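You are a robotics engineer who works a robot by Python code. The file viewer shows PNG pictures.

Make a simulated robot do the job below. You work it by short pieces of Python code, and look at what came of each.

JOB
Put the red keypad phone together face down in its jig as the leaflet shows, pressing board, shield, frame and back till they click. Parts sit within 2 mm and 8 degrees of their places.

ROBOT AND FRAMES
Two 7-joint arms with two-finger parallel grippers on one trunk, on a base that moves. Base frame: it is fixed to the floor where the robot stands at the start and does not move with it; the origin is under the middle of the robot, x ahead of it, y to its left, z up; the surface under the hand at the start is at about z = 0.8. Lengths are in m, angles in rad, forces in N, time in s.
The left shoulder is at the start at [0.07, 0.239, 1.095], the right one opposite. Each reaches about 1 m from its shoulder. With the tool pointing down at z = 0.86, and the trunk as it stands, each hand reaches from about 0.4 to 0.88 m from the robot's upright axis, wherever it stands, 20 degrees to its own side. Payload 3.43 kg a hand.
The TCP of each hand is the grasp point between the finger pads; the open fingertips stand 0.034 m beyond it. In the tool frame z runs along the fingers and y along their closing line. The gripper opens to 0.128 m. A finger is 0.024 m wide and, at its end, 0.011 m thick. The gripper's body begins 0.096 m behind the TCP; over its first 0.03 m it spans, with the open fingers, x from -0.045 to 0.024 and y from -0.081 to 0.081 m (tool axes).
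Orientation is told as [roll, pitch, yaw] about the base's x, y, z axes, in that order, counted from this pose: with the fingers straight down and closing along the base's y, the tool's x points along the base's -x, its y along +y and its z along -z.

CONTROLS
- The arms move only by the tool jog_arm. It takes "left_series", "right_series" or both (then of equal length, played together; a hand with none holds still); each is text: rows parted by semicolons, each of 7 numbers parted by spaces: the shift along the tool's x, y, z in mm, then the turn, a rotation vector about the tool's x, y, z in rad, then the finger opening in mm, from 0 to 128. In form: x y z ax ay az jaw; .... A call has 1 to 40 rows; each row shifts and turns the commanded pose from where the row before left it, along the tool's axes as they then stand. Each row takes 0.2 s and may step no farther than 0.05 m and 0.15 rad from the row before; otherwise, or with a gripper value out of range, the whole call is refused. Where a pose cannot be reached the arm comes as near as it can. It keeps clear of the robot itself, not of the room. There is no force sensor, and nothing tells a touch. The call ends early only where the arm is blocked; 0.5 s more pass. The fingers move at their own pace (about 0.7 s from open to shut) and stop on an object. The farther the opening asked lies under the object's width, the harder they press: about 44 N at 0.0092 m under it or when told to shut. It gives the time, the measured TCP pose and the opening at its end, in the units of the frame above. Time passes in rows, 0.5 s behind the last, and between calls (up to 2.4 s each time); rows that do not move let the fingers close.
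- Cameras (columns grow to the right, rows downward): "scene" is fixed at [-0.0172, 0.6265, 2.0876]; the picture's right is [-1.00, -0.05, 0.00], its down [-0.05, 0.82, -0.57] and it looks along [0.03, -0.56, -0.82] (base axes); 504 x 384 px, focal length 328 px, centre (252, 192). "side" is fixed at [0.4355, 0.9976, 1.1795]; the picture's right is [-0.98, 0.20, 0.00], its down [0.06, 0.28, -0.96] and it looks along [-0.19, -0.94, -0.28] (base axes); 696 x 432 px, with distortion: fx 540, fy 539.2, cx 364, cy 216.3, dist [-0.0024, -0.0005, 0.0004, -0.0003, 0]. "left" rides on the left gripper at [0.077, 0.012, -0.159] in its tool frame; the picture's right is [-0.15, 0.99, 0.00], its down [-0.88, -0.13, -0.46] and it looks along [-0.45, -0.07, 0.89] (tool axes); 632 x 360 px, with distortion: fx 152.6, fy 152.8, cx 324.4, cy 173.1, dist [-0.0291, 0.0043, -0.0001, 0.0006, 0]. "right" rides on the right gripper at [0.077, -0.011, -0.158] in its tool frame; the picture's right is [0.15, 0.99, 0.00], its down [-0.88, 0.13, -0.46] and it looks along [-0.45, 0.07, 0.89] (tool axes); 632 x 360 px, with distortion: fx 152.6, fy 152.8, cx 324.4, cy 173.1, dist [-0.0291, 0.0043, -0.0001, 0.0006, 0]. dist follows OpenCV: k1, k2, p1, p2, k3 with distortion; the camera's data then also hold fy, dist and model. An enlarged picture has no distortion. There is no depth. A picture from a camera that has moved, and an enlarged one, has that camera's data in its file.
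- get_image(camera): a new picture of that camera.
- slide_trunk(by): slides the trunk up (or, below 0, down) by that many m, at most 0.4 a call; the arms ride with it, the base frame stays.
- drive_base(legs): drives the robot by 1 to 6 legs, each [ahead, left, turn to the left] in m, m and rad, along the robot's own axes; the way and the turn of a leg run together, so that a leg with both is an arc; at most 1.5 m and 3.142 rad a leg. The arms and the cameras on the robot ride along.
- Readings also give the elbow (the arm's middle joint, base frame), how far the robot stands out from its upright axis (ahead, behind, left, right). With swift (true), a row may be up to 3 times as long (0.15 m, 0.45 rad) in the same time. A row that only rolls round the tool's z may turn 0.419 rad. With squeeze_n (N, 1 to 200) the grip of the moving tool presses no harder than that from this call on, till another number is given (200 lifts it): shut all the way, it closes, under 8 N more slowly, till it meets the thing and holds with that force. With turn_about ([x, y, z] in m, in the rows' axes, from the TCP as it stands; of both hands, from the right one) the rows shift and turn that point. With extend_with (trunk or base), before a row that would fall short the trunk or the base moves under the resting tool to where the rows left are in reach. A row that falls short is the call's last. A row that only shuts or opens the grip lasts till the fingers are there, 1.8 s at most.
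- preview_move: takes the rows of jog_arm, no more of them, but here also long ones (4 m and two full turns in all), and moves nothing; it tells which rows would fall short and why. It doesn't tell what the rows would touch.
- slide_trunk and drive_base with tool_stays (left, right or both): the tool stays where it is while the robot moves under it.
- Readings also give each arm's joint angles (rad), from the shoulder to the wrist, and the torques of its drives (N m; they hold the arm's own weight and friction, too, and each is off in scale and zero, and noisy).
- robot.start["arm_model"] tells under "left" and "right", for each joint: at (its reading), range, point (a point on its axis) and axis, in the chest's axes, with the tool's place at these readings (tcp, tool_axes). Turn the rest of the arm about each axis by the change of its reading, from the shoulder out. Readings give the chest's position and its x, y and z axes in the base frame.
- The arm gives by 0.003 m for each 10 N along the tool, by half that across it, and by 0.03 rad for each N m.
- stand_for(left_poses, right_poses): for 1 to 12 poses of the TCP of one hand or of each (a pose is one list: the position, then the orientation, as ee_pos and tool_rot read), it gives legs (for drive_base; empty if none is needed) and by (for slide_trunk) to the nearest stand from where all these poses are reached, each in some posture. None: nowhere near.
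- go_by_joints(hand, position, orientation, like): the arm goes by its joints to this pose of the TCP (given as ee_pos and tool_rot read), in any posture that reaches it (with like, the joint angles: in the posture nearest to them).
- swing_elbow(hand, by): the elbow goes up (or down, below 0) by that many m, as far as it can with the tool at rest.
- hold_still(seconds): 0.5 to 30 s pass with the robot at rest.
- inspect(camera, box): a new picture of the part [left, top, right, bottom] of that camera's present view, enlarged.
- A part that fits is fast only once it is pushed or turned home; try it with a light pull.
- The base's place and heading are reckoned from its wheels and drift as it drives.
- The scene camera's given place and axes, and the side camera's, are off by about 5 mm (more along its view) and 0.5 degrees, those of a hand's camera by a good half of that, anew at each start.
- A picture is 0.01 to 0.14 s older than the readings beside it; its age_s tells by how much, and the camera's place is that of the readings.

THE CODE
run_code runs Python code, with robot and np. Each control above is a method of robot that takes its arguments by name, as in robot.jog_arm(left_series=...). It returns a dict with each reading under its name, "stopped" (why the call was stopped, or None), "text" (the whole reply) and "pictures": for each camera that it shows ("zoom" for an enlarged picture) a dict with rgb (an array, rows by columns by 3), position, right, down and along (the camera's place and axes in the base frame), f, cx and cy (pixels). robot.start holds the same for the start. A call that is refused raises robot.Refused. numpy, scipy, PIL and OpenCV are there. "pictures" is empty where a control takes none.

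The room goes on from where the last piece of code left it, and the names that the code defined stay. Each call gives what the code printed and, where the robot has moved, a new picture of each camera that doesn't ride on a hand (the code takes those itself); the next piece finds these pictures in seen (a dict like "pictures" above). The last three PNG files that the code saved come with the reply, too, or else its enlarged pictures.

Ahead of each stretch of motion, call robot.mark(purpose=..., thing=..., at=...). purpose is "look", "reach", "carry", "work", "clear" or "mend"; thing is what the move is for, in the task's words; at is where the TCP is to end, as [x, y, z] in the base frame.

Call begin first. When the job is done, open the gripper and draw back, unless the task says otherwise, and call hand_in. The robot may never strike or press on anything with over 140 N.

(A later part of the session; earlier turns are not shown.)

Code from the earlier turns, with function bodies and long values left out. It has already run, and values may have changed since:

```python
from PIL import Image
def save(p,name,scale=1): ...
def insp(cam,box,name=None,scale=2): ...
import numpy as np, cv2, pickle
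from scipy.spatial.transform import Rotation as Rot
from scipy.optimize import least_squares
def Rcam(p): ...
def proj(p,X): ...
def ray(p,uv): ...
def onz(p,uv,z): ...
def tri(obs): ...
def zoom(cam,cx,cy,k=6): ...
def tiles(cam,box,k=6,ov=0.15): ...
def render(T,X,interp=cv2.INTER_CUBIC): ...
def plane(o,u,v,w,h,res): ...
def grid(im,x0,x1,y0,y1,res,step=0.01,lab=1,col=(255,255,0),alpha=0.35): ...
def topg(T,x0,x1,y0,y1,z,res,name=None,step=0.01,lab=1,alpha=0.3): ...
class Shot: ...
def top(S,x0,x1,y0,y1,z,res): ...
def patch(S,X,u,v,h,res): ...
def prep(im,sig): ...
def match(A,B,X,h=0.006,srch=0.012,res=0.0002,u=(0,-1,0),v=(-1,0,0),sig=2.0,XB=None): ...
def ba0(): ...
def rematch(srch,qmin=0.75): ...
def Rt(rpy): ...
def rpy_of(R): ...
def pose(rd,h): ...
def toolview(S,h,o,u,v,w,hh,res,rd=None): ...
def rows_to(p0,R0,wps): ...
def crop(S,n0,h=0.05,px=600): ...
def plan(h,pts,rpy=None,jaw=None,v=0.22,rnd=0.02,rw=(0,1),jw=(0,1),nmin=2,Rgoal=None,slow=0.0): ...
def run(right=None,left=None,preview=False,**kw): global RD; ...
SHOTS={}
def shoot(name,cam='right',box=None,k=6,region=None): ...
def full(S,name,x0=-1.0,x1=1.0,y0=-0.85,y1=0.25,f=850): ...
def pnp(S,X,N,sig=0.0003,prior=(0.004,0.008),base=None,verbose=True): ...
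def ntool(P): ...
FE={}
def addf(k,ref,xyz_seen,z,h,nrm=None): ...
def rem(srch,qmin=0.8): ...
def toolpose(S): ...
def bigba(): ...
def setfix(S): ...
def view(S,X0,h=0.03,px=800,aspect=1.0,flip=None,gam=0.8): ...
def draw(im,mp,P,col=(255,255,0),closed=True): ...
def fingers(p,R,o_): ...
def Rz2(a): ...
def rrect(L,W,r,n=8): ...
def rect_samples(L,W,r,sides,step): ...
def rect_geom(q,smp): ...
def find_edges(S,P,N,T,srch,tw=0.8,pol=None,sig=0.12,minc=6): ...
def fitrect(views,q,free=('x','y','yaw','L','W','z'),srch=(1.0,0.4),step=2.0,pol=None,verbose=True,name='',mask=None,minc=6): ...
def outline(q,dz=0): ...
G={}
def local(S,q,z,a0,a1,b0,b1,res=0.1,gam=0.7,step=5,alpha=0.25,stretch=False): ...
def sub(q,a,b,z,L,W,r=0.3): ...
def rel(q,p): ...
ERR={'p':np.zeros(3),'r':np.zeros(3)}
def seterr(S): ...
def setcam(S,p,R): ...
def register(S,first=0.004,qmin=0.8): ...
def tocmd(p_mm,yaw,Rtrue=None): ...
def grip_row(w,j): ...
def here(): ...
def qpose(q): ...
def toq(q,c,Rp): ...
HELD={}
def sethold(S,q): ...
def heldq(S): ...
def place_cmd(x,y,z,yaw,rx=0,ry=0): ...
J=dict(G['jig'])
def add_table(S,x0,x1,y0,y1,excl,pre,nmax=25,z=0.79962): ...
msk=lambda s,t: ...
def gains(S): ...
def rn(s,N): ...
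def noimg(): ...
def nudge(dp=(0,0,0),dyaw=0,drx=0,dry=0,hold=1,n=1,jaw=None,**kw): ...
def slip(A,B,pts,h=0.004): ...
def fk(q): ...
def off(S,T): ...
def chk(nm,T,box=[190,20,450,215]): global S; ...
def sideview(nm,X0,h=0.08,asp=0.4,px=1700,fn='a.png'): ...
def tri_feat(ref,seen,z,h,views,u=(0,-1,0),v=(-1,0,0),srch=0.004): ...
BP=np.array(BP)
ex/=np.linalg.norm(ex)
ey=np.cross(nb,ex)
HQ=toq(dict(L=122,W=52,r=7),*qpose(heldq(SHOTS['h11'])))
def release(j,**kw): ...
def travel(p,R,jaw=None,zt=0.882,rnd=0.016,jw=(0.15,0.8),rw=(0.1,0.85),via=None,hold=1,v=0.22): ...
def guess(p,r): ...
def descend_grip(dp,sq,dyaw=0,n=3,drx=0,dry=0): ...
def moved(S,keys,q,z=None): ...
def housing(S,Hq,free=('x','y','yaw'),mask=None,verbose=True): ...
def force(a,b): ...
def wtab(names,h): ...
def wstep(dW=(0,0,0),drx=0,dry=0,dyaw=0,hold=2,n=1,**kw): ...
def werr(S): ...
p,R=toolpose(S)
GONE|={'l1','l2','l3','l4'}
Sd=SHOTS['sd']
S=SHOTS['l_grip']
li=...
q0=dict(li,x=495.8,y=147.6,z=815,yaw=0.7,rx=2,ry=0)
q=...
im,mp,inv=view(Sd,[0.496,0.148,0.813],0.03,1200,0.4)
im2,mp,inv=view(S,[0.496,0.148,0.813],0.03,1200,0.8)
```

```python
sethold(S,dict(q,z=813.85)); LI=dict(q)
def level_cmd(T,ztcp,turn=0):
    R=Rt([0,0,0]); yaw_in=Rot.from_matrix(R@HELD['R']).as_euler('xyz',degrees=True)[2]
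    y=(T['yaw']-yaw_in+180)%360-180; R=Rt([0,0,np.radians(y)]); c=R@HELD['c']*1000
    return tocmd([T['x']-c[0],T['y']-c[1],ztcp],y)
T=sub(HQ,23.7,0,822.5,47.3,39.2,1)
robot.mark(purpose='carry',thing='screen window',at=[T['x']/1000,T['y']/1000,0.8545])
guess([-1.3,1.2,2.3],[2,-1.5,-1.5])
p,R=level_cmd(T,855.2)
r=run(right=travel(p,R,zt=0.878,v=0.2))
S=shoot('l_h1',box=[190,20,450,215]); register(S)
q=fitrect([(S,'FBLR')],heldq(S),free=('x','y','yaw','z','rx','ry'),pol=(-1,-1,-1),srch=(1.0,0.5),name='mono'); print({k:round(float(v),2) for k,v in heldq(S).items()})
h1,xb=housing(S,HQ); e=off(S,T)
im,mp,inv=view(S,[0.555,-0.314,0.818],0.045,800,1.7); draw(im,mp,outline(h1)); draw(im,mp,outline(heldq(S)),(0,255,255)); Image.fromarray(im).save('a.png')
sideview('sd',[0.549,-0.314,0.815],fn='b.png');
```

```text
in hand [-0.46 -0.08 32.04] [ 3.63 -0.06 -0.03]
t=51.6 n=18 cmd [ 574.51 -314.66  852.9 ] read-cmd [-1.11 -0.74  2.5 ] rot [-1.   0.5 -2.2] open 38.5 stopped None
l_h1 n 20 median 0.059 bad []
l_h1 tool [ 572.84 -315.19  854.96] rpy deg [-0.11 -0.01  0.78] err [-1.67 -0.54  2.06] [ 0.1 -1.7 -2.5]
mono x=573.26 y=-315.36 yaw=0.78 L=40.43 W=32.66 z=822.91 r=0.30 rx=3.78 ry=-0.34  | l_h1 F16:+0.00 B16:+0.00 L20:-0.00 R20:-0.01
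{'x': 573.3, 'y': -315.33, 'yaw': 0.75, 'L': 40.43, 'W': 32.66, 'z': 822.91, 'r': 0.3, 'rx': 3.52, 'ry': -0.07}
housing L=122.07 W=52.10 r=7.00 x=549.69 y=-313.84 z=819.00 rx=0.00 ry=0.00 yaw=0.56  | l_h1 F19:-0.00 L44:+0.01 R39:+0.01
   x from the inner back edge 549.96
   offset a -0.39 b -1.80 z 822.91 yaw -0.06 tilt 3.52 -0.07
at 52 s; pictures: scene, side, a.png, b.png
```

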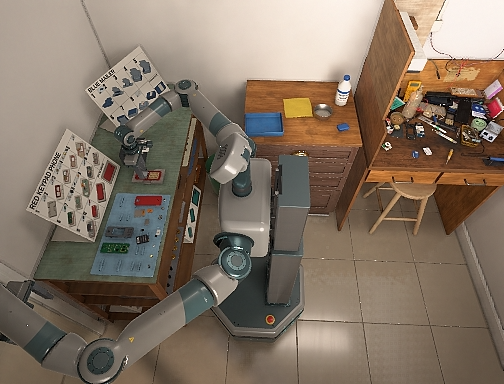

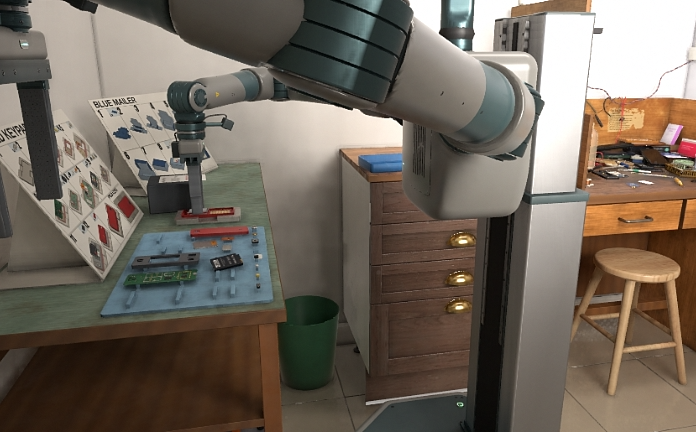

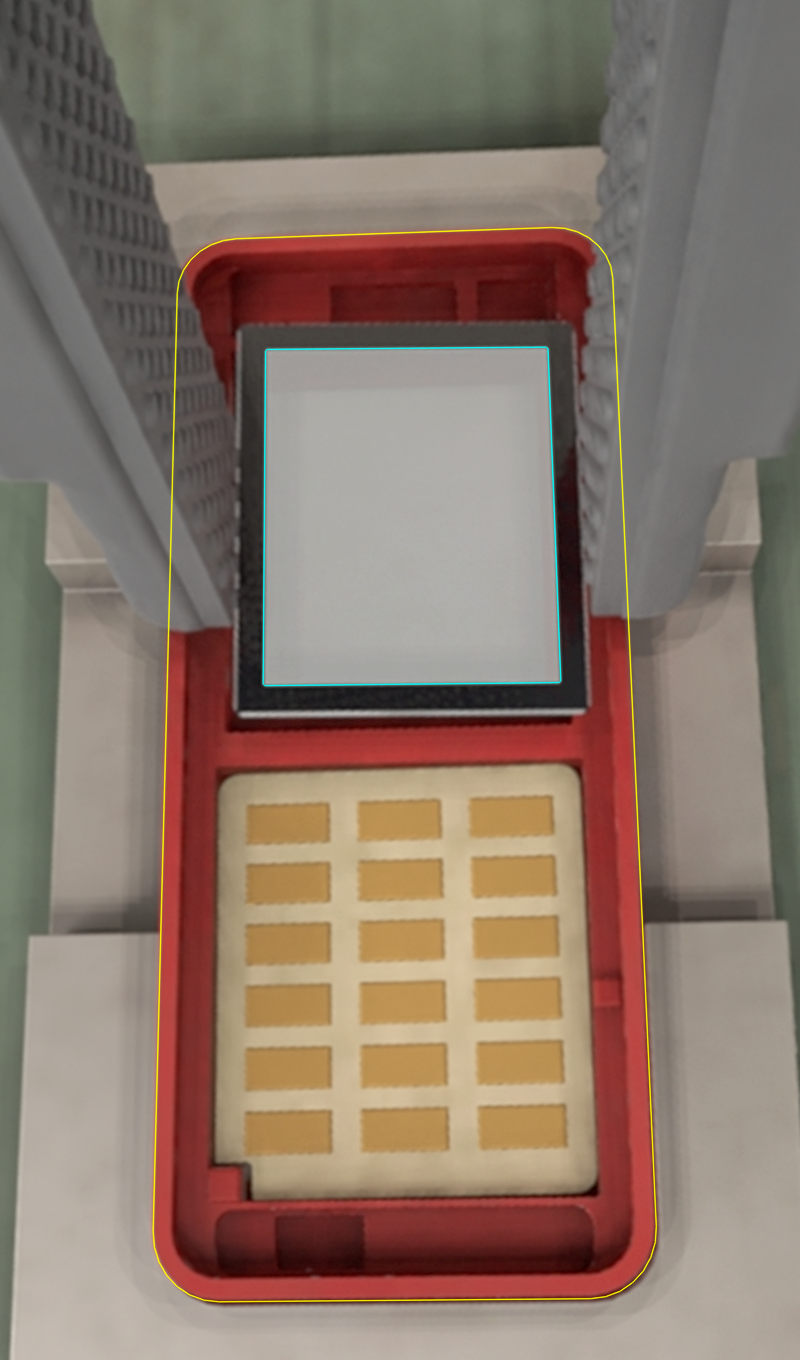

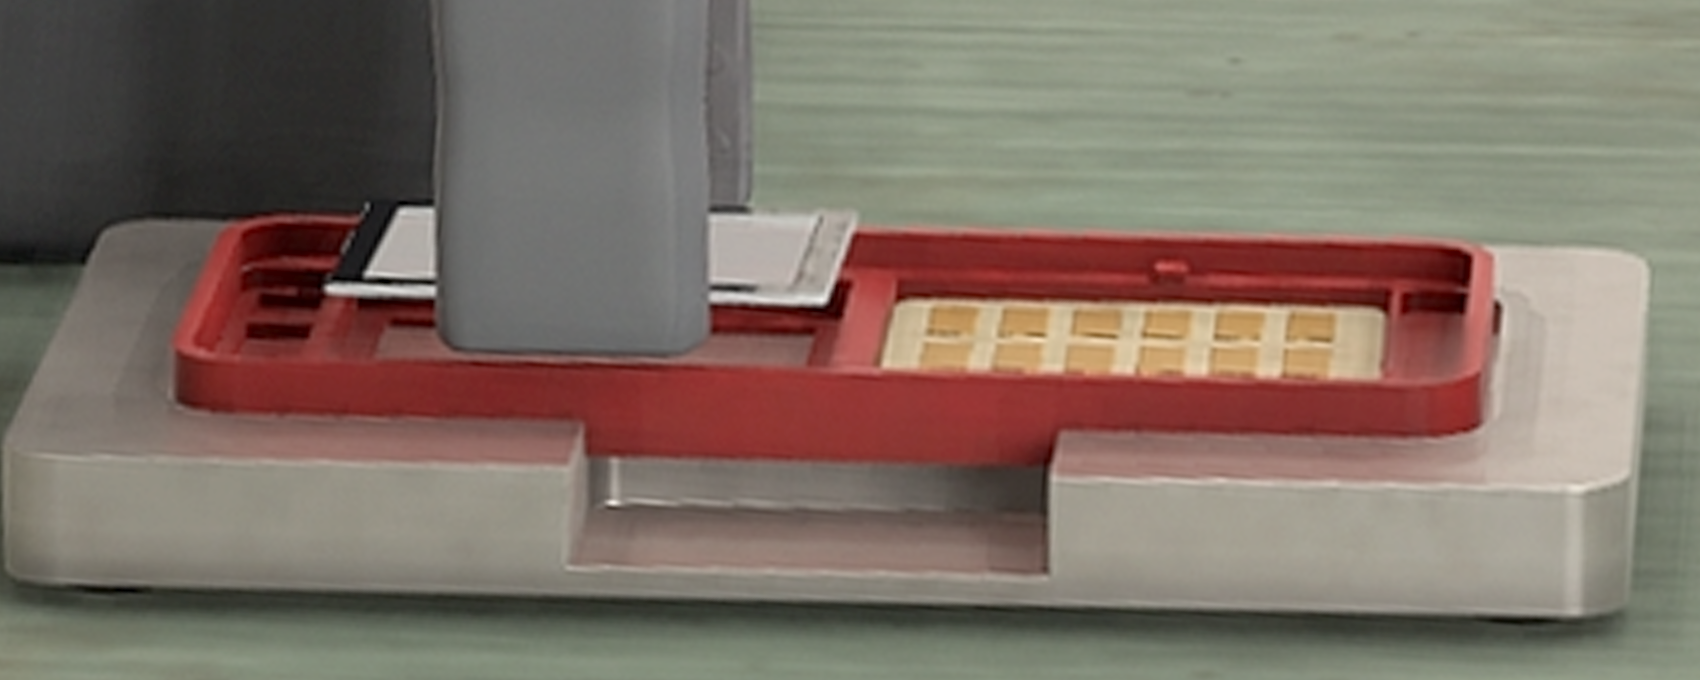

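```python
HQ.update(x=549.9,y=-313.84,yaw=0.57); T=sub(HQ,23.7,0,822.5,47.3,39.2,1)
jq=fitrect([(S,'FBLR')],J,free=('x','y','yaw','z'),mask=lambda s,t:s in 'FB' or t<-24,srch=(0.8,0.4),name='jig',pol=(-1,0,-1))
e=off(S,T)
r=nudge((0.2,1.75,0),n=1,hold=2); e=chk('l_h2',T); noimg()
```

```text
jig x=549.69 y=-313.99 yaw=0.65 L=150.00 W=84.00 z=813.68 r=6.00  | l_h1 F30:+0.00 B36:-0.00 L6:+0.01 R22:-0.00
   offset a -0.32 b -1.72 z 822.91 yaw 0.18 tilt 3.52 -0.07
t=52.3 n=3 cmd [ 574.71 -312.91  852.9 ] read-cmd [-2.41 -0.49  2.1 ] rot [-1.1  2.5 -2.2] open 38.5 stopped None
l_h2 n 20 median 0.061 bad ['gr']
l_h2 tool [ 572.6  -312.48  855.17] rpy deg [-0.1  -0.    0.78] err [-2.11  0.42  2.27] [ 0.2 -1.6 -2.6]
   cmd rpy [-0.113  0.088  0.928] [1.665, 0.941, -1.7, 1.899, -1.539, 1.506, -2.201]
   offset a -0.53 b 1.00 z 823.13 yaw 0.18 tilt 3.53 -0.06
at 52 s; pictures: scene, side, _.png
```

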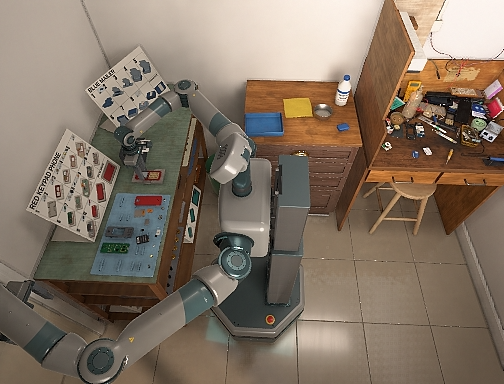

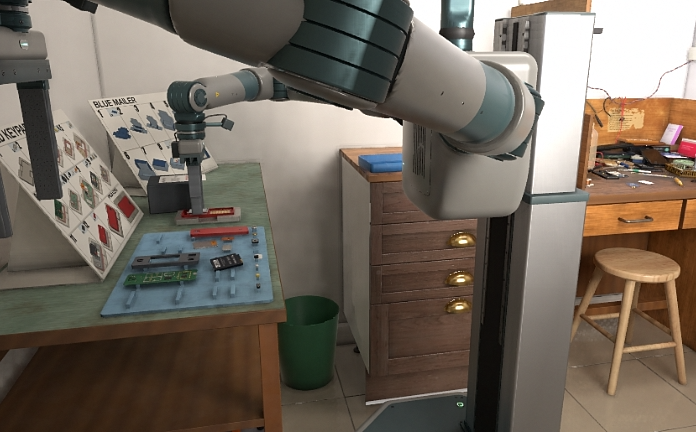

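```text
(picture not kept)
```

```python
def centre(T,pre,tol=(0.35,0.35),tyaw=0.45,ztcp=None,nmax=5,box=[190,20,450,215],bias=(0,0)):
    global S
    e=off(S,T)
    for i in range(nmax):
        ex_=e[:2]-np.array(bias); ey_=(e[3]+180)%360-180
        dz=0 if ztcp is None else ztcp-toolpose(S)[0][2]*1000
        if abs(ex_[0])<=tol[0] and abs(ex_[1])<=tol[1] and abs(ey_)<=tyaw and abs(dz)<0.9: return True
        d=[0 if abs(ex_[k])<=tol[k]*0.85 else -np.sign(ex_[k])*(abs(ex_[k])*0.85 if abs(ex_[k])>0.6 else 0.5) for k in (0,1)]
        nudge((d[0],d[1],dz if abs(dz)>=0.6 else 0),dyaw=-ey_ if abs(ey_)>tyaw else 0,hold=1)
        e=chk(f'{pre}{i}',T,box)
    ex_=e[:2]-np.array(bias)
    return abs(ex_[0])<=tol[0] and abs(ex_[1])<=tol[1] and abs((e[3]+180)%360-180)<=tyaw
ok=centre(T,'l_c',nmax=3); print(ok); noimg()
```

```text
offset a -0.53 b 1.00 z 823.13 yaw 0.18 tilt 3.53 -0.06
t=52.9 n=2 cmd [ 575.21 -313.75  852.9 ] read-cmd [-1.31  1.05  2.  ] rot [-1.1  2.5 -2.2] open 38.5 stopped None
l_c0 n 20 median 0.061 bad ['gr']
l_c0 tool [ 572.98 -312.77  855.18] rpy deg [-0.1  -0.01  0.8 ] err [-2.23  0.98  2.28] [ 0.2 -1.7 -2.3]
   cmd rpy [-0.113  0.088  0.928] [1.665, 0.941, -1.7, 1.895, -1.538, 1.506, -2.206]
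   offset a -0.15 b 0.71 z 823.14 yaw 0.20 tilt 3.53 -0.07
t=53.3 n=2 cmd [ 575.21 -314.35  852.9 ] read-cmd [-1.31  1.55  2.  ] rot [-1.1  2.5 -2.2] open 38.5 stopped None
l_c1 n 20 median 0.069 bad ['gr']
l_c1 tool [ 573.63 -313.4   855.23] rpy deg [-0.11  0.01  0.78] err [-1.58  0.95  2.33] [ 0.1 -1.4 -2.5]
   cmd rpy [-0.113  0.088  0.928] [1.665, 0.941, -1.7, 1.895, -1.538, 1.506, -2.206]
   offset a 0.48 b 0.07 z 823.19 yaw 0.18 tilt 3.52 -0.05
t=53.8 n=2 cmd [ 574.71 -314.35  852.9 ] read-cmd [-0.81  1.55  2.  ] rot [-1.1  2.5 -2.2] open 38.5 stopped None
l_c2 n 20 median 0.063 bad ['gr']
l_c2 tool [ 573.6  -313.42  855.24] rpy deg [-0.1   0.01  0.78] err [-1.11  0.93  2.34] [ 0.2 -1.4 -2.6]
   cmd rpy [-0.113  0.088  0.928] [1.665, 0.941, -1.7, 1.895, -1.538, 1.506, -2.206]
   offset a 0.46 b 0.06 z 823.20 yaw 0.18 tilt 3.53 -0.05
False
at 54 s; pictures: scene, side, _.png
```

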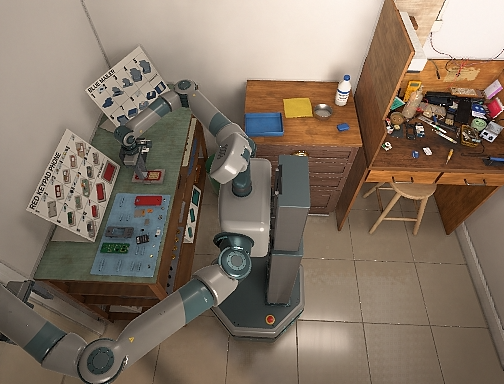

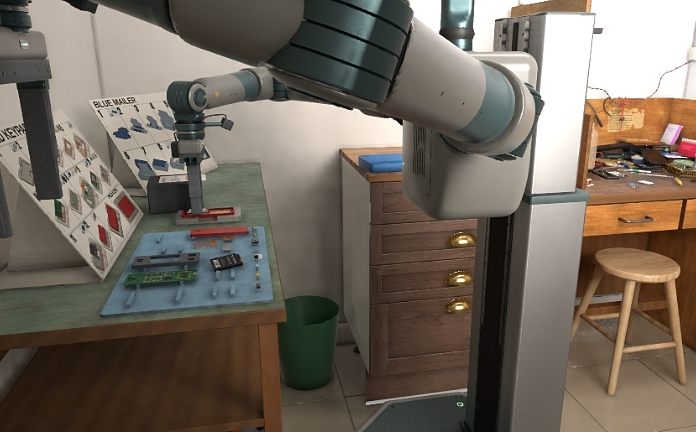

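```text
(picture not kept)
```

```python
RD=robot.hold_still(seconds=0.6); e=chk('l_c3',T); noimg()
```

```text
l_c3 n 20 median 0.063 bad ['gr']
l_c3 tool [ 573.6  -313.42  855.27] rpy deg [-0.1  -0.01  0.78] err [-1.1   0.93  2.37] [ 0.3 -1.7 -2.5]
   cmd rpy [-0.113  0.088  0.928] [1.665, 0.941, -1.7, 1.895, -1.538, 1.506, -2.206]
   offset a 0.47 b 0.06 z 823.23 yaw 0.18 tilt 3.53 -0.07
at 54 s; pictures: scene, side, _.png
```

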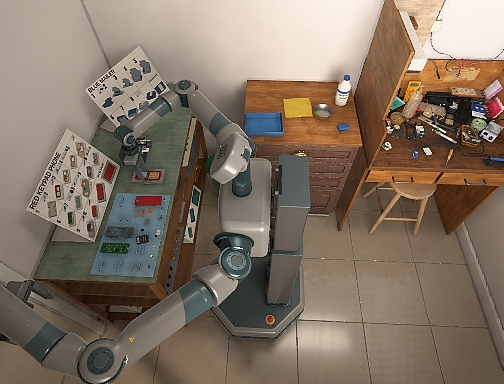

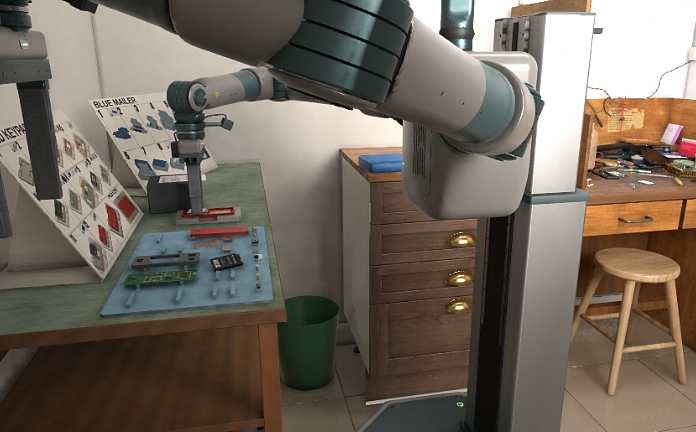

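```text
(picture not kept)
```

```python
r=nudge(dry=0.5,hold=4); e=chk('l_c4',T)
def drop(j,X0,nm,h=0.04):
    global S
    release(j); 
    S=shoot(nm,box=[190,20,450,215]); register(S,0.002)
    im,mp,inv=view(S,X0,h,1000,1.0); Image.fromarray(im).save('a.png')
    sideview('sd',[0.549,-0.314,0.815],fn='b.png')
if abs(e[0])<0.36 and abs(e[1])<0.36: drop(46,[0.573,-0.314,0.815],'l_rel')
else: noimg()
```

```text
t=55.5 n=5 cmd [ 574.71 -314.35  852.9 ] read-cmd [-2.41  0.85  1.8 ] rot [-3.2  0.7 -1.2] open 38.5 stopped None
l_c4 n 21 median 0.060 bad ['gr', 'u8']
l_c4 tool [ 572.87 -313.38  855.39] rpy deg [-0.14  0.55  0.79] err [-1.83  0.96  2.49] [-0.6 -0.6 -2.5]
   cmd rpy [-0.105  0.588  0.928] [1.665, 0.939, -1.7, 1.89, -1.531, 1.511, -2.21]
   offset a -0.57 b 0.07 z 823.34 yaw 0.18 tilt 3.49 0.50
at 56 s; pictures: scene, side, _.png
```

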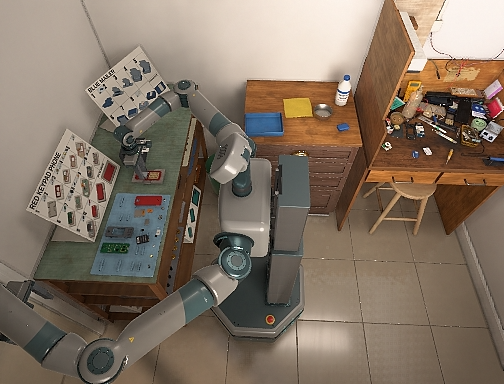

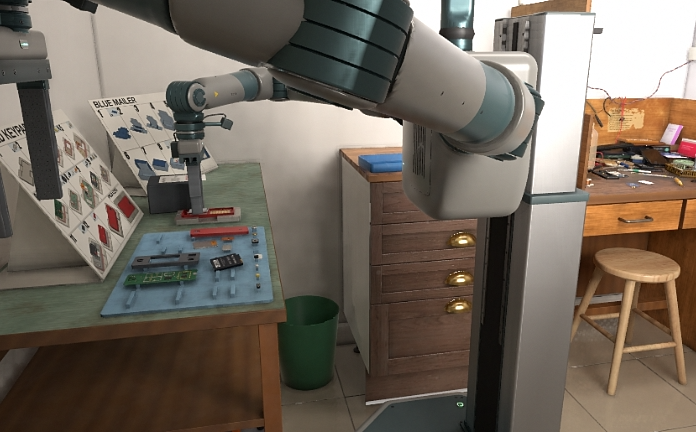

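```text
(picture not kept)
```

```python
r=nudge((0.5,0,-1.0),hold=4); e=chk('l_c5',T)
if abs(e[0])<0.45 and abs(e[1])<0.36: drop(46,[0.573,-0.314,0.815],'l_rel')
else: noimg()
```

```text
t=56.6 n=5 cmd [ 575.21 -314.35  851.9 ] read-cmd [-0.21  1.95  3.  ] rot [-3.2  0.7 -1.2] open 38.5 stopped None
l_c5 n 20 median 0.064 bad ['gr']
l_c5 tool [ 573.87 -313.26  854.42] rpy deg [-0.13  0.57  0.79] err [-1.34  1.09  2.52] [-0.4 -0.4 -2.4]
   cmd rpy [-0.105  0.588  0.928] [1.663, 0.937, -1.7, 1.887, -1.531, 1.511, -2.21]
   offset a 0.42 b 0.19 z 822.37 yaw 0.19 tilt 3.50 0.51
t=57.5 n=1 cmd [ 575.21 -314.35  851.9 ] read-cmd [-0.21  1.85  2.6 ] rot [-1.2  4.7 -2.2] open 46.1 stopped None
l_rel n 20 median 0.063 bad ['gr']
l_rel tool [ 573.77 -313.35  854.06] rpy deg [-0.12  0.64  0.78] err [-1.43  1.    2.16] [-0.3  0.9 -2.7]
at 58 s; pictures: scene, side, a.png, b.png
```

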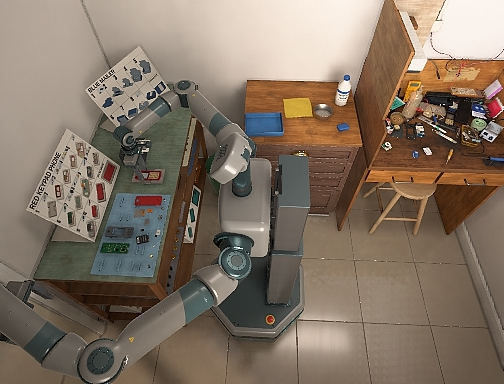

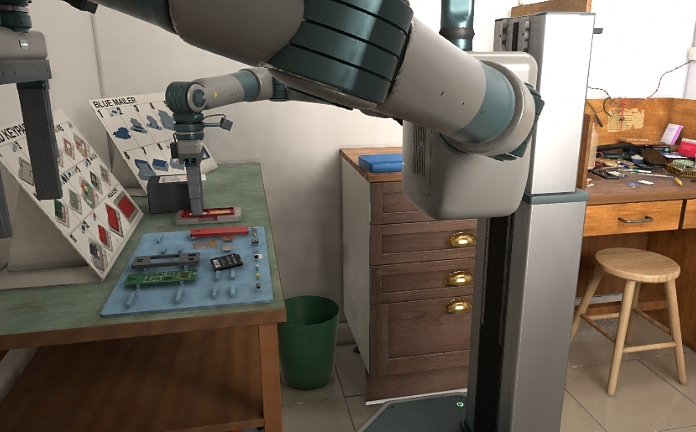

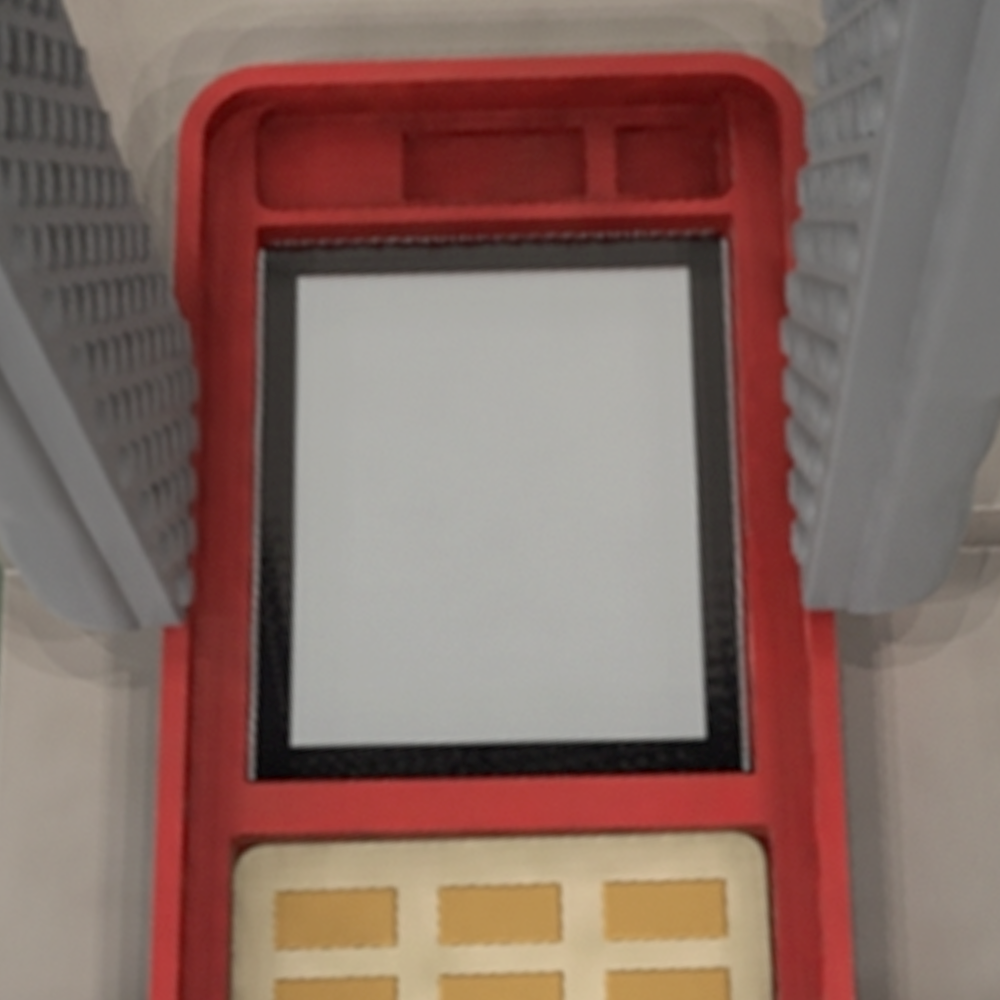

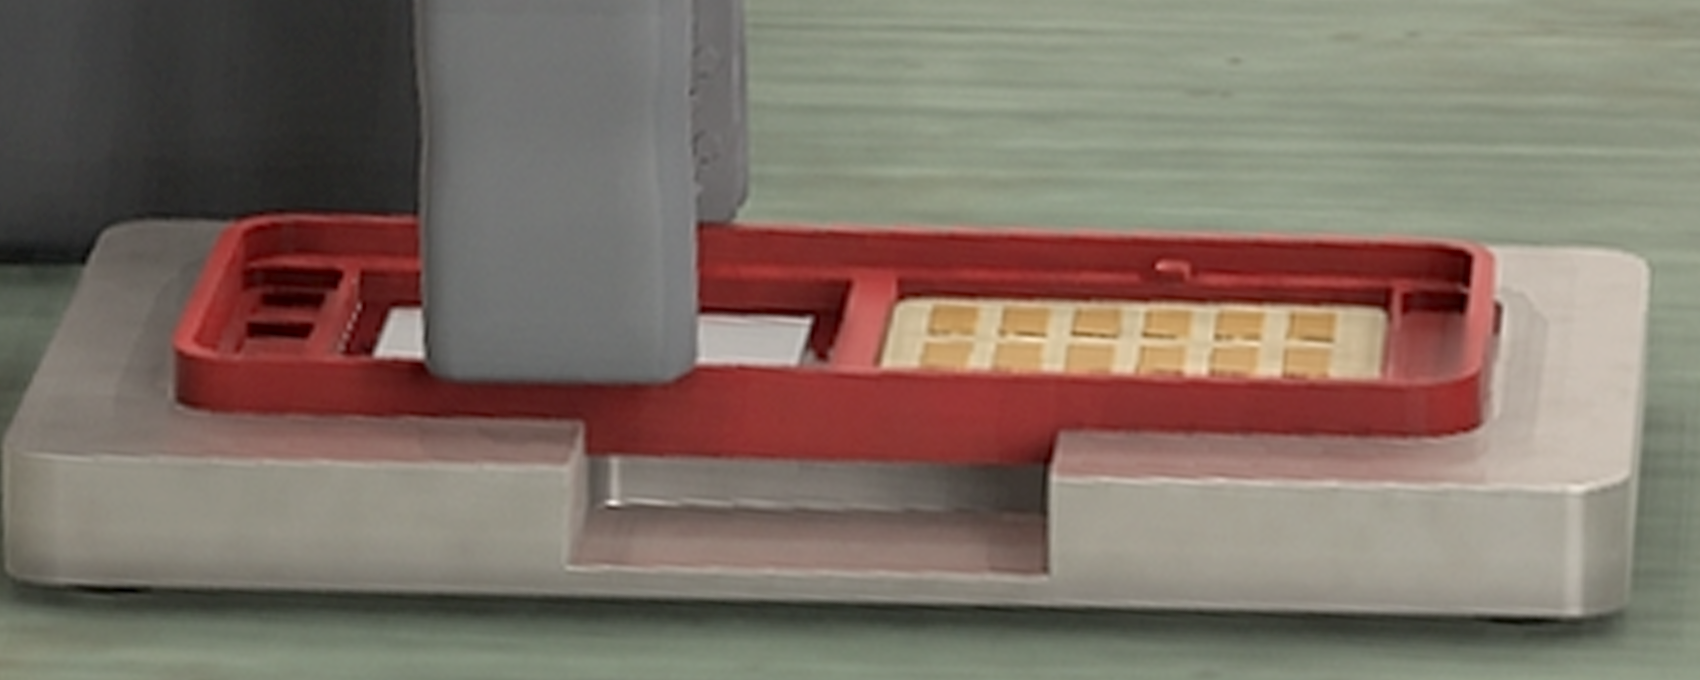

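```python
S=SHOTS['l_rel']; Sd=SHOTS['sd']
q=fitrect([(S,'FBLR'),(Sd,'FBR')],dict(LI,x=573.8,y=-313.6,z=812.5,yaw=0.6,rx=0,ry=0),free=('x','y','yaw','z','rx','ry'),pol=(-1,-1,-1),srch=(1.0,0.5),name='window'); print(rel(HQ,q))
for a,b in ((-14,13),(-14,-13),(-41,13),(-41,-13)):
    c=sub(HQ,a,b,813.3,1,1); X,n=tri_feat('l_rel',(c['x'],c['y'],813.3),813.3,4,['k_rel','l_h1','sd'],srch=0.002); print(np.round(X,2),n)
h1,xb=housing(S,dict(HQ,z=818.8))
V=['v2','k_hov','l_hov','l_grip','v1','left0']
def cleansides(S,q):
    c=Rz2(np.radians(q['yaw'])).T@(S.t*1000-[q['x'],q['y'],0]); s=''
    if c[0]<q['L']/2+3: s+='F'
    if c[0]>-q['L']/2-3: s+='B'
    if c[1]<q['W']/2+3: s+='L'
    if c[1]>-q['W']/2-3: s+='R'
    return s
def fitpart(q,V,name,**kw): return fitrect([(v,cleansides(SHOTS[v],q)) for v in V],q,name=name,step=1.0,srch=(0.7,0.35),**kw)
G['ear']=fitpart(dict(x=439.65,y=147.8,yaw=0.5,L=5.8,W=14.4,r=1.6,z=814.2),V,'ear',free=('x','y','L','W','z','yaw'))
G['tor']=fitpart(dict(x=440.1,y=102.0,yaw=0.5,L=6,W=7.8,r=1.2,z=814.1),V,'torch',free=('x','y','L','W','z','yaw'))
G['mic']=fitpart(dict(x=440.5,y=56,yaw=0.5,L=5,W=8.6,r=1.2,z=814.1),V,'mic',free=('x','y','L','W','z','yaw'))
ims=[]
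for k in ('ear','tor','mic'):
    q=G[k]; X0=np.array([q['x'],q['y'],q['z']-1.5])/1000; row=[]
    for nm in ('k_hov','l_hov','side1'):
        im,mp,inv=view(SHOTS[nm],X0,0.010,400,0.8); draw(im,mp,outline(q)); 
        if nm=='side1': draw(im,mp,outline(q,-3),(0,255,255))
        row.append(im)
    ims.append(np.hstack(row))
Image.fromarray(np.vstack(ims)).save('a.png')
```

```text
window x=573.85 y=-313.51 yaw=0.59 L=40.43 W=32.66 z=812.62 r=0.30 rx=-0.15 ry=0.09  | l_rel F16:-0.00 B16:+0.03 L20:-0.02 R20:-0.02 | sd F9:+0.02 B9:-0.15 R5:+0.02
[23.96  0.1  -6.38  0.02 40.43 32.66]
[ 535.77 -300.68  813.3 ] 3
[ 536.01 -326.7   813.7 ] 4
[ 508.77 -301.14  813.07] 3
[ 509.   -327.09  813.75] 4
housing L=122.07 W=52.10 r=7.00 x=549.79 y=-314.05 z=818.80 rx=0.00 ry=0.00 yaw=0.52  | l_rel F19:+0.00 L48:-0.01 R41:-0.01
   x from the inner back edge 549.95
ear x=439.74 y=147.70 yaw=0.80 L=5.83 W=14.81 r=1.60 z=814.14  | v2 B12:+0.07 L3:-0.00 | k_hov F12:-0.03 L3:+0.01 | l_hov F12:+0.03 L3:-0.01 R3:+0.00 | l_grip F12:+0.03 L3:+0.05 | v1 F12:-0.02 B12:-0.05 L3:-0.04 | left0 B10:-0.01 L3:-0.02
torch x=440.00 y=101.86 yaw=1.26 L=5.95 W=7.95 r=1.20 z=814.29  | v2 B5:-0.01 L3:+0.01 | k_hov F5:+0.01 L3:-0.01 | l_hov F5:+0.01 R3:-0.01 | l_grip F5:+0.04 R3:+0.03 | v1 F5:-0.04 B5:+0.03 L3:-0.02 | left0 B5:-0.00 R3:-0.03
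mic x=440.39 y=55.92 yaw=0.67 L=4.92 W=9.04 r=1.20 z=814.27  | v2 B7:-0.04 L2:-0.03 | k_hov F7:+0.11 R2:-0.00 | l_hov F7:-0.03 R2:-0.01 | l_grip F7:-0.01 R2:+0.03 | v1 F7:-0.00 B7:+0.04 L2:+0.04 | left0 B7:-0.00 R2:-0.01
at 58 s; pictures: a.png
```

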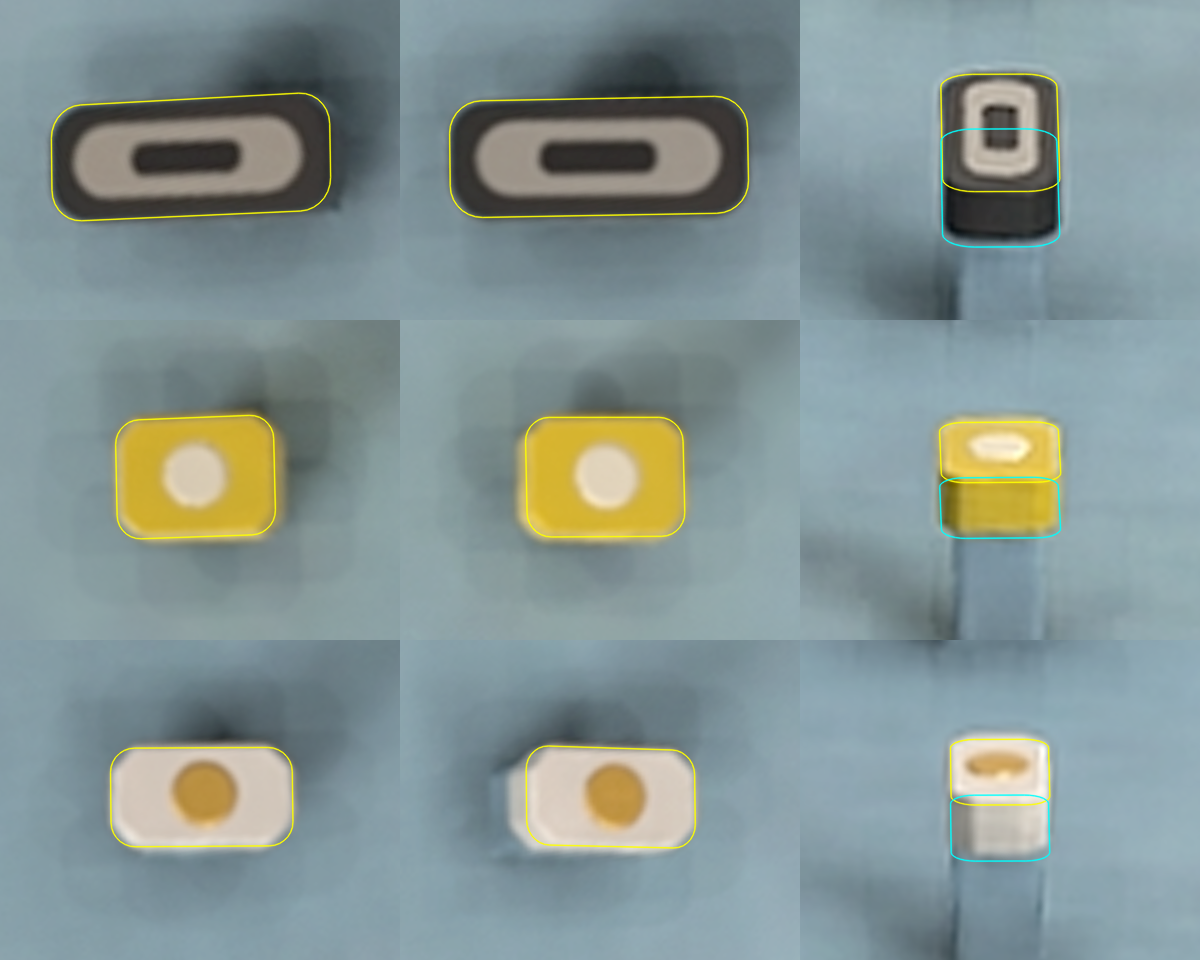

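```python
HQ.update(x=549.87,y=-314.03,yaw=0.53,z=818.8)
topg(SHOTS['l_hov'],0.39,0.58,-0.03,0.21,0.811,0.00017,'a.png',0.01,2,alpha=0.15);
topg(SHOTS['k_hov'],0.39,0.58,-0.13,0.21,0.7996,0.00022,'b.png',0.01,2,alpha=0.0);
V=['v1','v2','v3','k_hov','l_hov','h_hov','left0','v0','k_h1']
G['mat']=fitrect([('v1','FBLR'),('v2','FL'),('v3','FL'),('k_hov','BL'),('l_hov','BL'),('h_hov','B'),('left0','FR'),('v0','BL')],dict(x=548.5,y=-10.5,yaw=0.5,L=257,W=396,z=804.6,r=8),pol=(0.3,0,-1),srch=(3,1,0.5),step=6,name='mat')
```

```text
mat x=548.99 y=-11.16 yaw=0.51 L=259.95 W=399.71 z=804.23 r=8.00  | v1 F45:-0.02 B64:+0.01 L21:-0.03 R41:-0.03 | v2 F45:-0.02 L38:-0.03 | v3 F56:+0.06 L40:+0.07 | k_hov B47:-0.03 L26:-0.04 | l_hov B34:-0.05 L21:-0.00 | h_hov B11:+0.03 | left0 F64:-0.04 R41:+0.06 | v0 B61:+0.28 L21:-0.01
at 58 s; pictures: a.png, b.png
```

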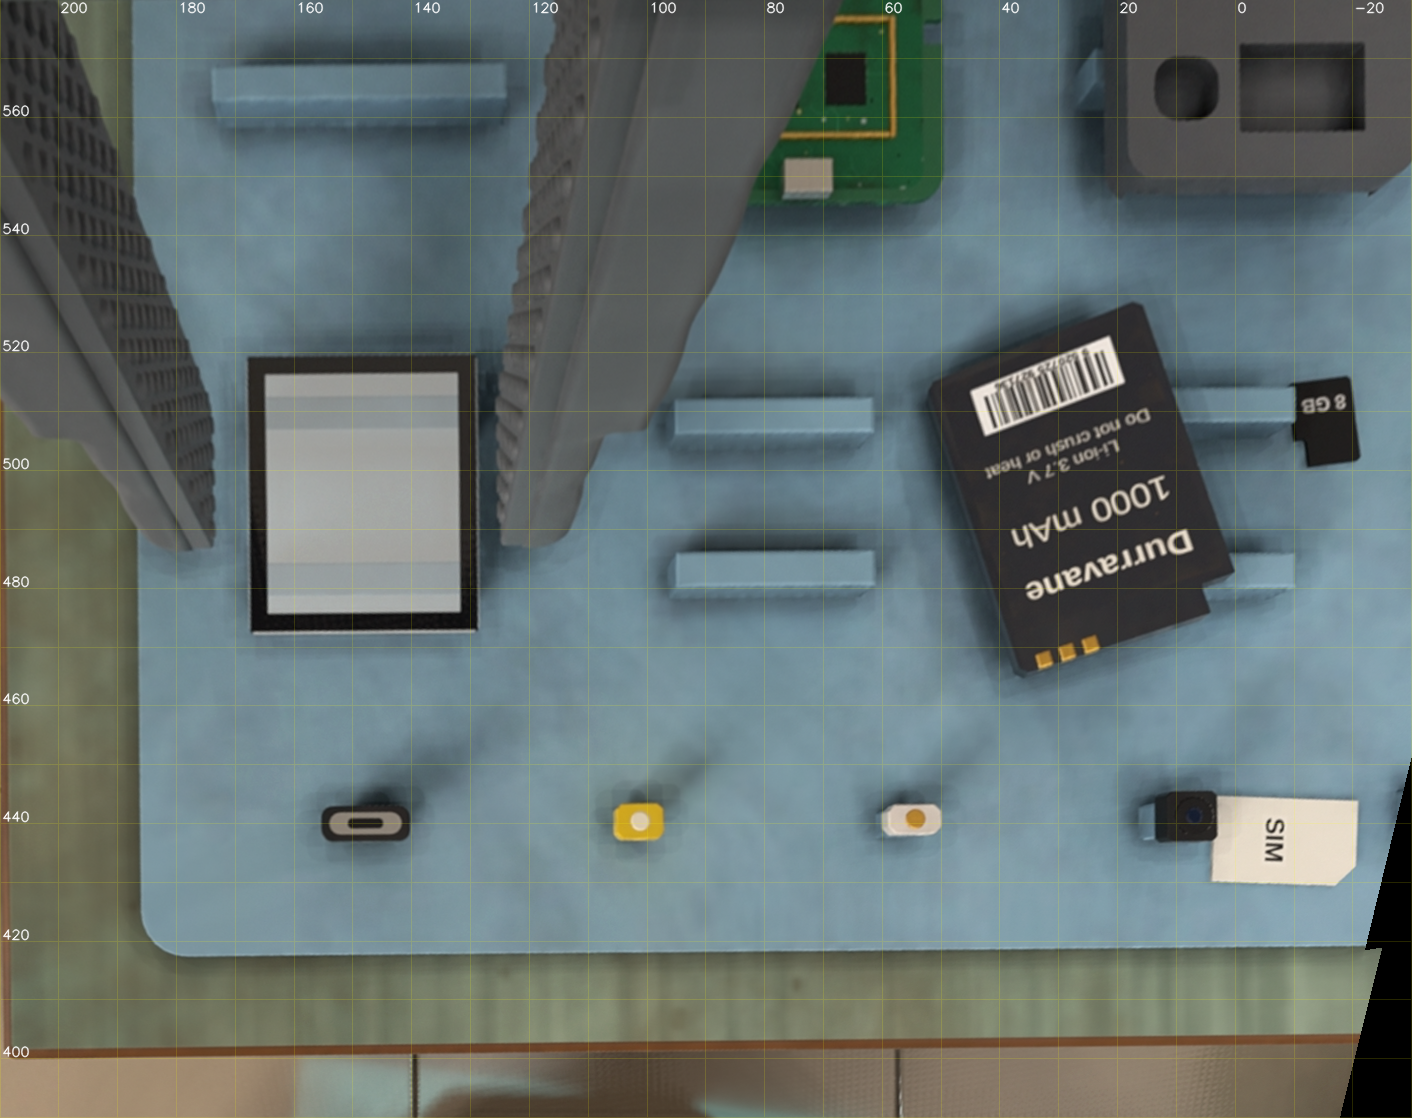

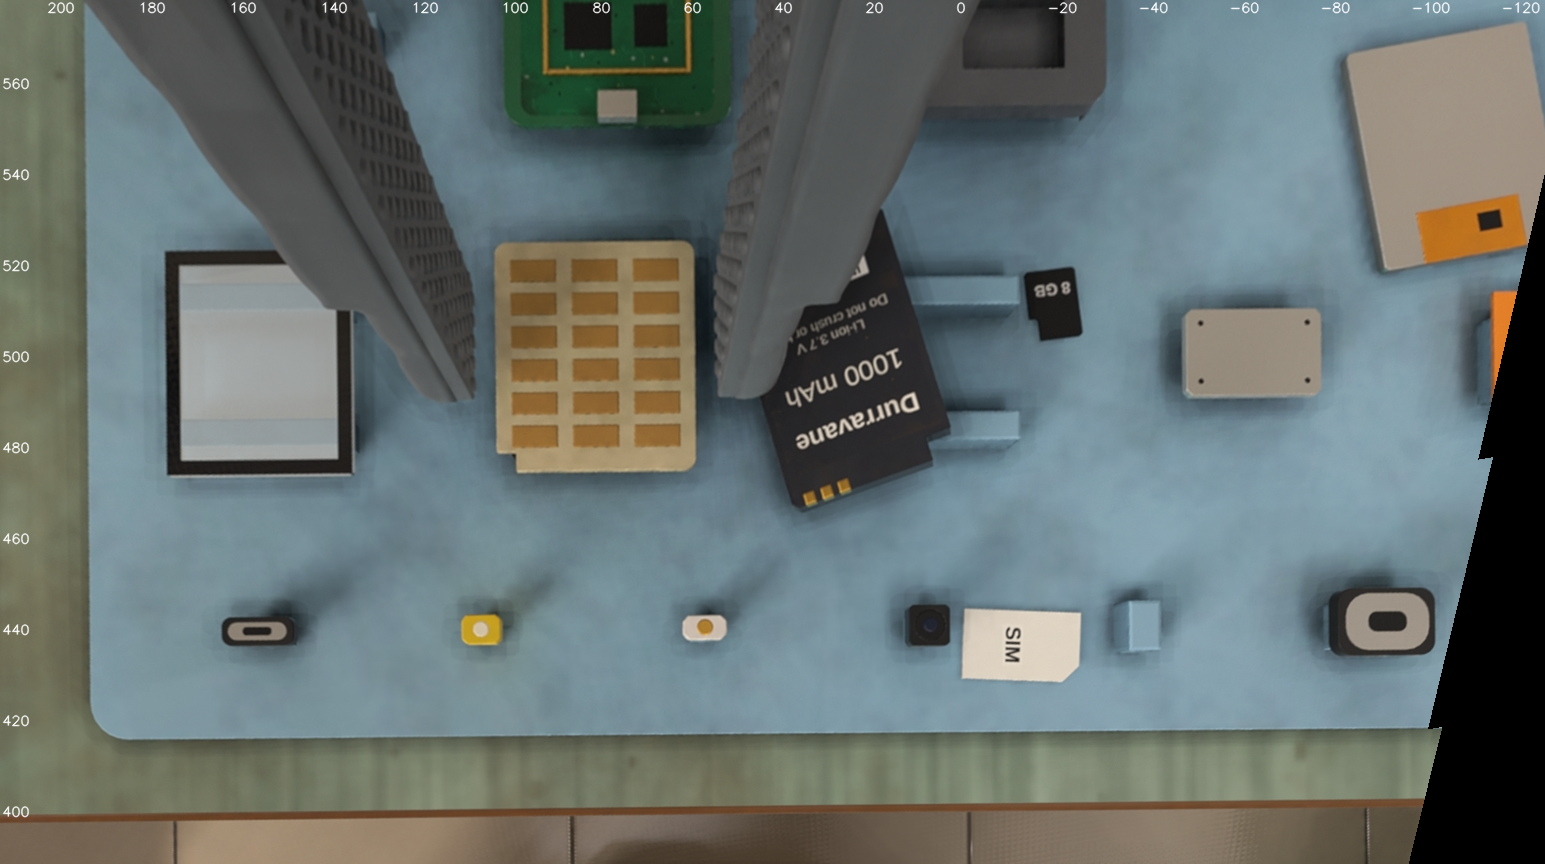

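```python
def clean2(S,q,m=-1.0):
    c=Rz2(np.radians(q['yaw'])).T@(S.t*1000-[q['x'],q['y'],0]); s=''
    if c[0]<q['L']/2-m: s+='F'
    if c[0]>-q['L']/2+m: s+='B'
    if c[1]<q['W']/2-m: s+='L'
    if c[1]>-q['W']/2+m: s+='R'
    return s
STAT={'mat':dict(q=G['mat'],pol=(0.3,0,-1),step=12,mask=None),
      'jig':dict(q=dict(J,x=549.6,y=-313.98),pol=(-1,0,-1),step=6,mask=lambda s,t:s in 'FB' or abs(t)>24)}
for k,(x,y,L_,W_),V in (('rk1',(509.5,78.5,6,34),['l_hov','l_grip']),('rk2',(483.5,78.3,6,34),['l_hov','l_grip']),('rh1',(566.3,148.9,6,50),['l_hov','l_grip']),
     ('rd1',(587.5,-77,6,31),['v1','v2','v3','left0','h_hov']),('rd2',(619.7,-77,6,31),['v1','v3','left0','h_hov']),('rb',(640,-158.5,6,53),['v1','v2','left0','v0']),('pw',(441.5,-35.5,10.5,6.5),['v1','v2','k_hov','k_grip','left0'])):
    q=fitrect([(v,'FBLR') for v in V],dict(x=x,y=y,yaw=0.5,L=L_,W=W_,z=810.9,r=0.2),free=('x','y','L','W')+(('z',) if len(V)>2 else ()),pol=(-1,-1,-1),srch=(1.2,0.5),step=1.5,name=k)
    STAT[k]=dict(q=q,pol=(-1,-1,-1),step=3,mask=None)
def register(S,first=0.004,qmin=0.8,quiet=False):
    setcam(S,S.cmd[0]+ERR['p'],Rot.from_rotvec(ERR['r']).as_matrix()@S.cmd[1]); base=(S.R.copy(),S.t.copy())
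    for srch in (first,0.001):
        X=[];N=[];K=[]
        for k,e in FE.items():
            if k in GONE or (srch>0.002 and e['h']<0.003): continue
            if (e['X']-S.t)@S.R[2]<0.05 or S.render(e['X'][None,None]).sum()==0: continue
            Y,q=match(SHOTS[e['ref']],S,e['X'],e['h'],srch,0.0002 if (srch>0.002 or e['h']>0.007) else 0.000125,e['u'],e['v'],sig=2)
            if Y is not None and q>qmin: X.append(e['X']); N.append(S.n(Y)); K.append(k)
        er=pnp(S,X,N,0.0003,base=base,verbose=False)
    X=np.array(X); N=np.array(N); EP=[];ET=[];EN=[];EK=[]
    for k,st in STAT.items():
        q=st['q']; smp=rect_samples(q['L'],q['W'],q['r'],clean2(S,q,0 if k in('mat','jig') else -1),st['step'])
        if st['mask']: smp=[s for s in smp if st['mask'](*s)]
        if not smp: continue
        P,Nn,Tt=rect_geom(q,smp); vis=((P-S.t)@S.R[2]>0.08)&(np.linalg.norm(P-S.t,axis=1)<0.36)
        if not vis.any(): continue
        P,Nn,Tt=P[vis],Nn[vis],Tt[vis]; d,ok,_=find_edges(S,P,Nn,Tt,0.45,1.0,st['pol'],minc=12)
        EP+=list(P[ok]); ET+=list(Tt[ok]); EN+=list(S.n(P+Nn*d[:,None]/1000)[ok]); EK+=[k]*ok.sum()
    EP,ET,EN,EK=map(np.array,(EP,ET,EN,EK)); R1,t1=S.R.copy(),S.t.copy()
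    def ee():
        if not len(EP): return np.zeros(0)
        m=np.cross(ET,S.ray(EN)); m/=np.linalg.norm(m,axis=1,keepdims=True); return ((S.t-EP)*m).sum(1)*1000
    def f(c):
        S.t=t1+c[:3]; S.R=R1@Rot.from_rotvec(c[3:]).as_matrix().T
        r=((S.n(X)-N)/0.0003).ravel(); e=ee()/0.06
        return np.r_[np.sign(r)*np.sqrt(4*np.log1p(r*r/4)),0.35*np.sign(e)*np.sqrt(4*np.log1p(e*e/4)),(S.t-base[1])/0.004,Rot.from_matrix(S.R.T@base[0]).as_rotvec()/0.008]
    s=least_squares(f,np.zeros(6),x_scale=0.001); f(s.x); e=ee(); er=np.linalg.norm(S.n(X)-N,axis=1)*np.linalg.norm(X-S.t,axis=1)*1000
    S.K=K
    print(S.name,'n',len(K),'median %.3f'%np.median(er),'bad',[k for k,x in zip(K,er) if x>0.3],'edges',{str(k):(int((EK==k).sum()),round(float(np.median(np.abs(e[EK==k]))),2)) for k in set(EK)})
    seterr(S)
GONE|={'gr'}
guess([-1.4,1,2.2],[0,0,-2]); register(SHOTS['l_rel'],0.002); housing(SHOTS['l_rel'],HQ)
robot.mark(purpose='reach',thing='microphone',at=[0.4404,0.0559,0.8466])
guess([-0.2,0.8,1.9],[-2,-2,3])
p,R=tocmd([440.4,55.9,852.6],0.6)
r=run(right=travel(p,R,jaw=16,zt=0.876,hold=3))
S=shoot('m_hov',box=[170,40,480,215]); register(S)
full(S,'a.png',-1.0,1.0,-0.9,0.3,750)
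```

```text
rk1 x=509.40 y=78.34 yaw=0.50 L=5.93 W=33.84 z=810.90 r=0.20  | l_hov F22:-0.03 B22:+0.03 L4:+0.00 R4:-0.13 | l_grip F22:+0.04 B22:-0.04 L4:-0.00 R4:-0.01
rk2 x=483.39 y=78.14 yaw=0.50 L=5.95 W=33.82 z=810.90 r=0.20  | l_hov F22:-0.02 B22:+0.02 L4:+0.02 R4:+0.03 | l_grip F22:+0.03 B22:-0.02 L4:-0.01 R4:-0.01
rh1 x=566.16 y=148.97 yaw=0.50 L=6.01 W=50.08 z=810.90 r=0.20  | l_hov F32:-0.06 B32:+0.00 L4:-0.03 R4:+0.00 | l_grip F33:+0.09 B33:-0.02 L4:+0.03 R4:-0.00
rd1 x=588.67 y=-77.98 yaw=0.50 L=6.00 W=30.51 z=811.20 r=0.20  | v1 F20:+0.06 B20:-0.06 L4:-0.03 | v2 F20:-0.02 B20:-0.04 | v3 F20:+0.01 B20:-0.02 | left0 F20:+0.08 B20:+0.09 | h_hov F20:-0.24 B20:+0.06 L4:+0.04
rd2 x=620.44 y=-76.79 yaw=0.50 L=6.01 W=28.65 z=811.21 r=0.20  | v1 F19:-0.02 B19:-0.06 L4:+0.01 | v3 F19:+0.01 B19:-0.09 L4:-0.25 | left0 F19:+0.01 B19:+0.19 L4:+0.02 | h_hov F10:-0.32 B19:+0.11 L4:-0.01
rb x=640.11 y=-159.52 yaw=0.50 L=5.96 W=52.49 z=811.52 r=0.20  | v1 F35:+0.01 B35:-0.07 L4:-0.05 | v2 F35:-0.01 B35:-0.06 L4:-0.03 | left0 F35:+0.05 B35:+0.08 L4:+0.22 | v0 F33:-0.15 B35:+0.15 L4:+0.06
pw x=441.23 y=-36.05 yaw=0.50 L=10.37 W=6.64 z=811.29 r=0.20  | v1 F4:-0.09 B4:+0.03 L7:+0.07 R7:+0.09 | v2 F4:+0.08 B4:-0.05 L7:+0.02 R6:-0.05 | k_hov F4:-0.05 B4:+0.02 L7:-0.06 R7:-0.19 | k_grip F4:-0.02 B4:+0.05 L7:-0.06 R7:-0.19 | left0 F4:+0.07 B4:-0.02 L7:+0.02 R6:-0.26
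l_rel n 19 median 0.051 bad [] edges {'jig': (39, 0.03), 'rb': (20, 0.02), 'rd2': (3, 0.05), 'mat': (1, 0.04)}
l_rel tool [ 573.74 -313.31  854.05] rpy deg [-0.14  0.62  0.78] err [-1.47  1.04  2.15] [-0.6  0.6 -2.6]
housing L=122.07 W=52.10 r=7.00 x=549.77 y=-314.02 z=818.80 rx=0.00 ry=0.00 yaw=0.53  | l_rel F19:+0.01 L48:-0.02 R40:-0.04
   x from the inner back edge 549.93
t=61.5 n=16 cmd [440.6  55.1 850.7] read-cmd [-2.7  1.7  1.2] rot [-4.1  6.   1.5] open 16.2 stopped None
m_hov n 14 median 0.056 bad ['t7'] edges {'pw': (4, 0.05), 'rk1': (7, 0.03), 'rk2': (5, 0.06), 'mat': (9, 0.01)}
m_hov tool [439.85  58.03 852.28] rpy deg [-0.05  0.22  0.47] err [-0.75  2.93  1.58] [-2.9  1.9  0.7]
at 62 s; pictures: scene, side, a.png
```

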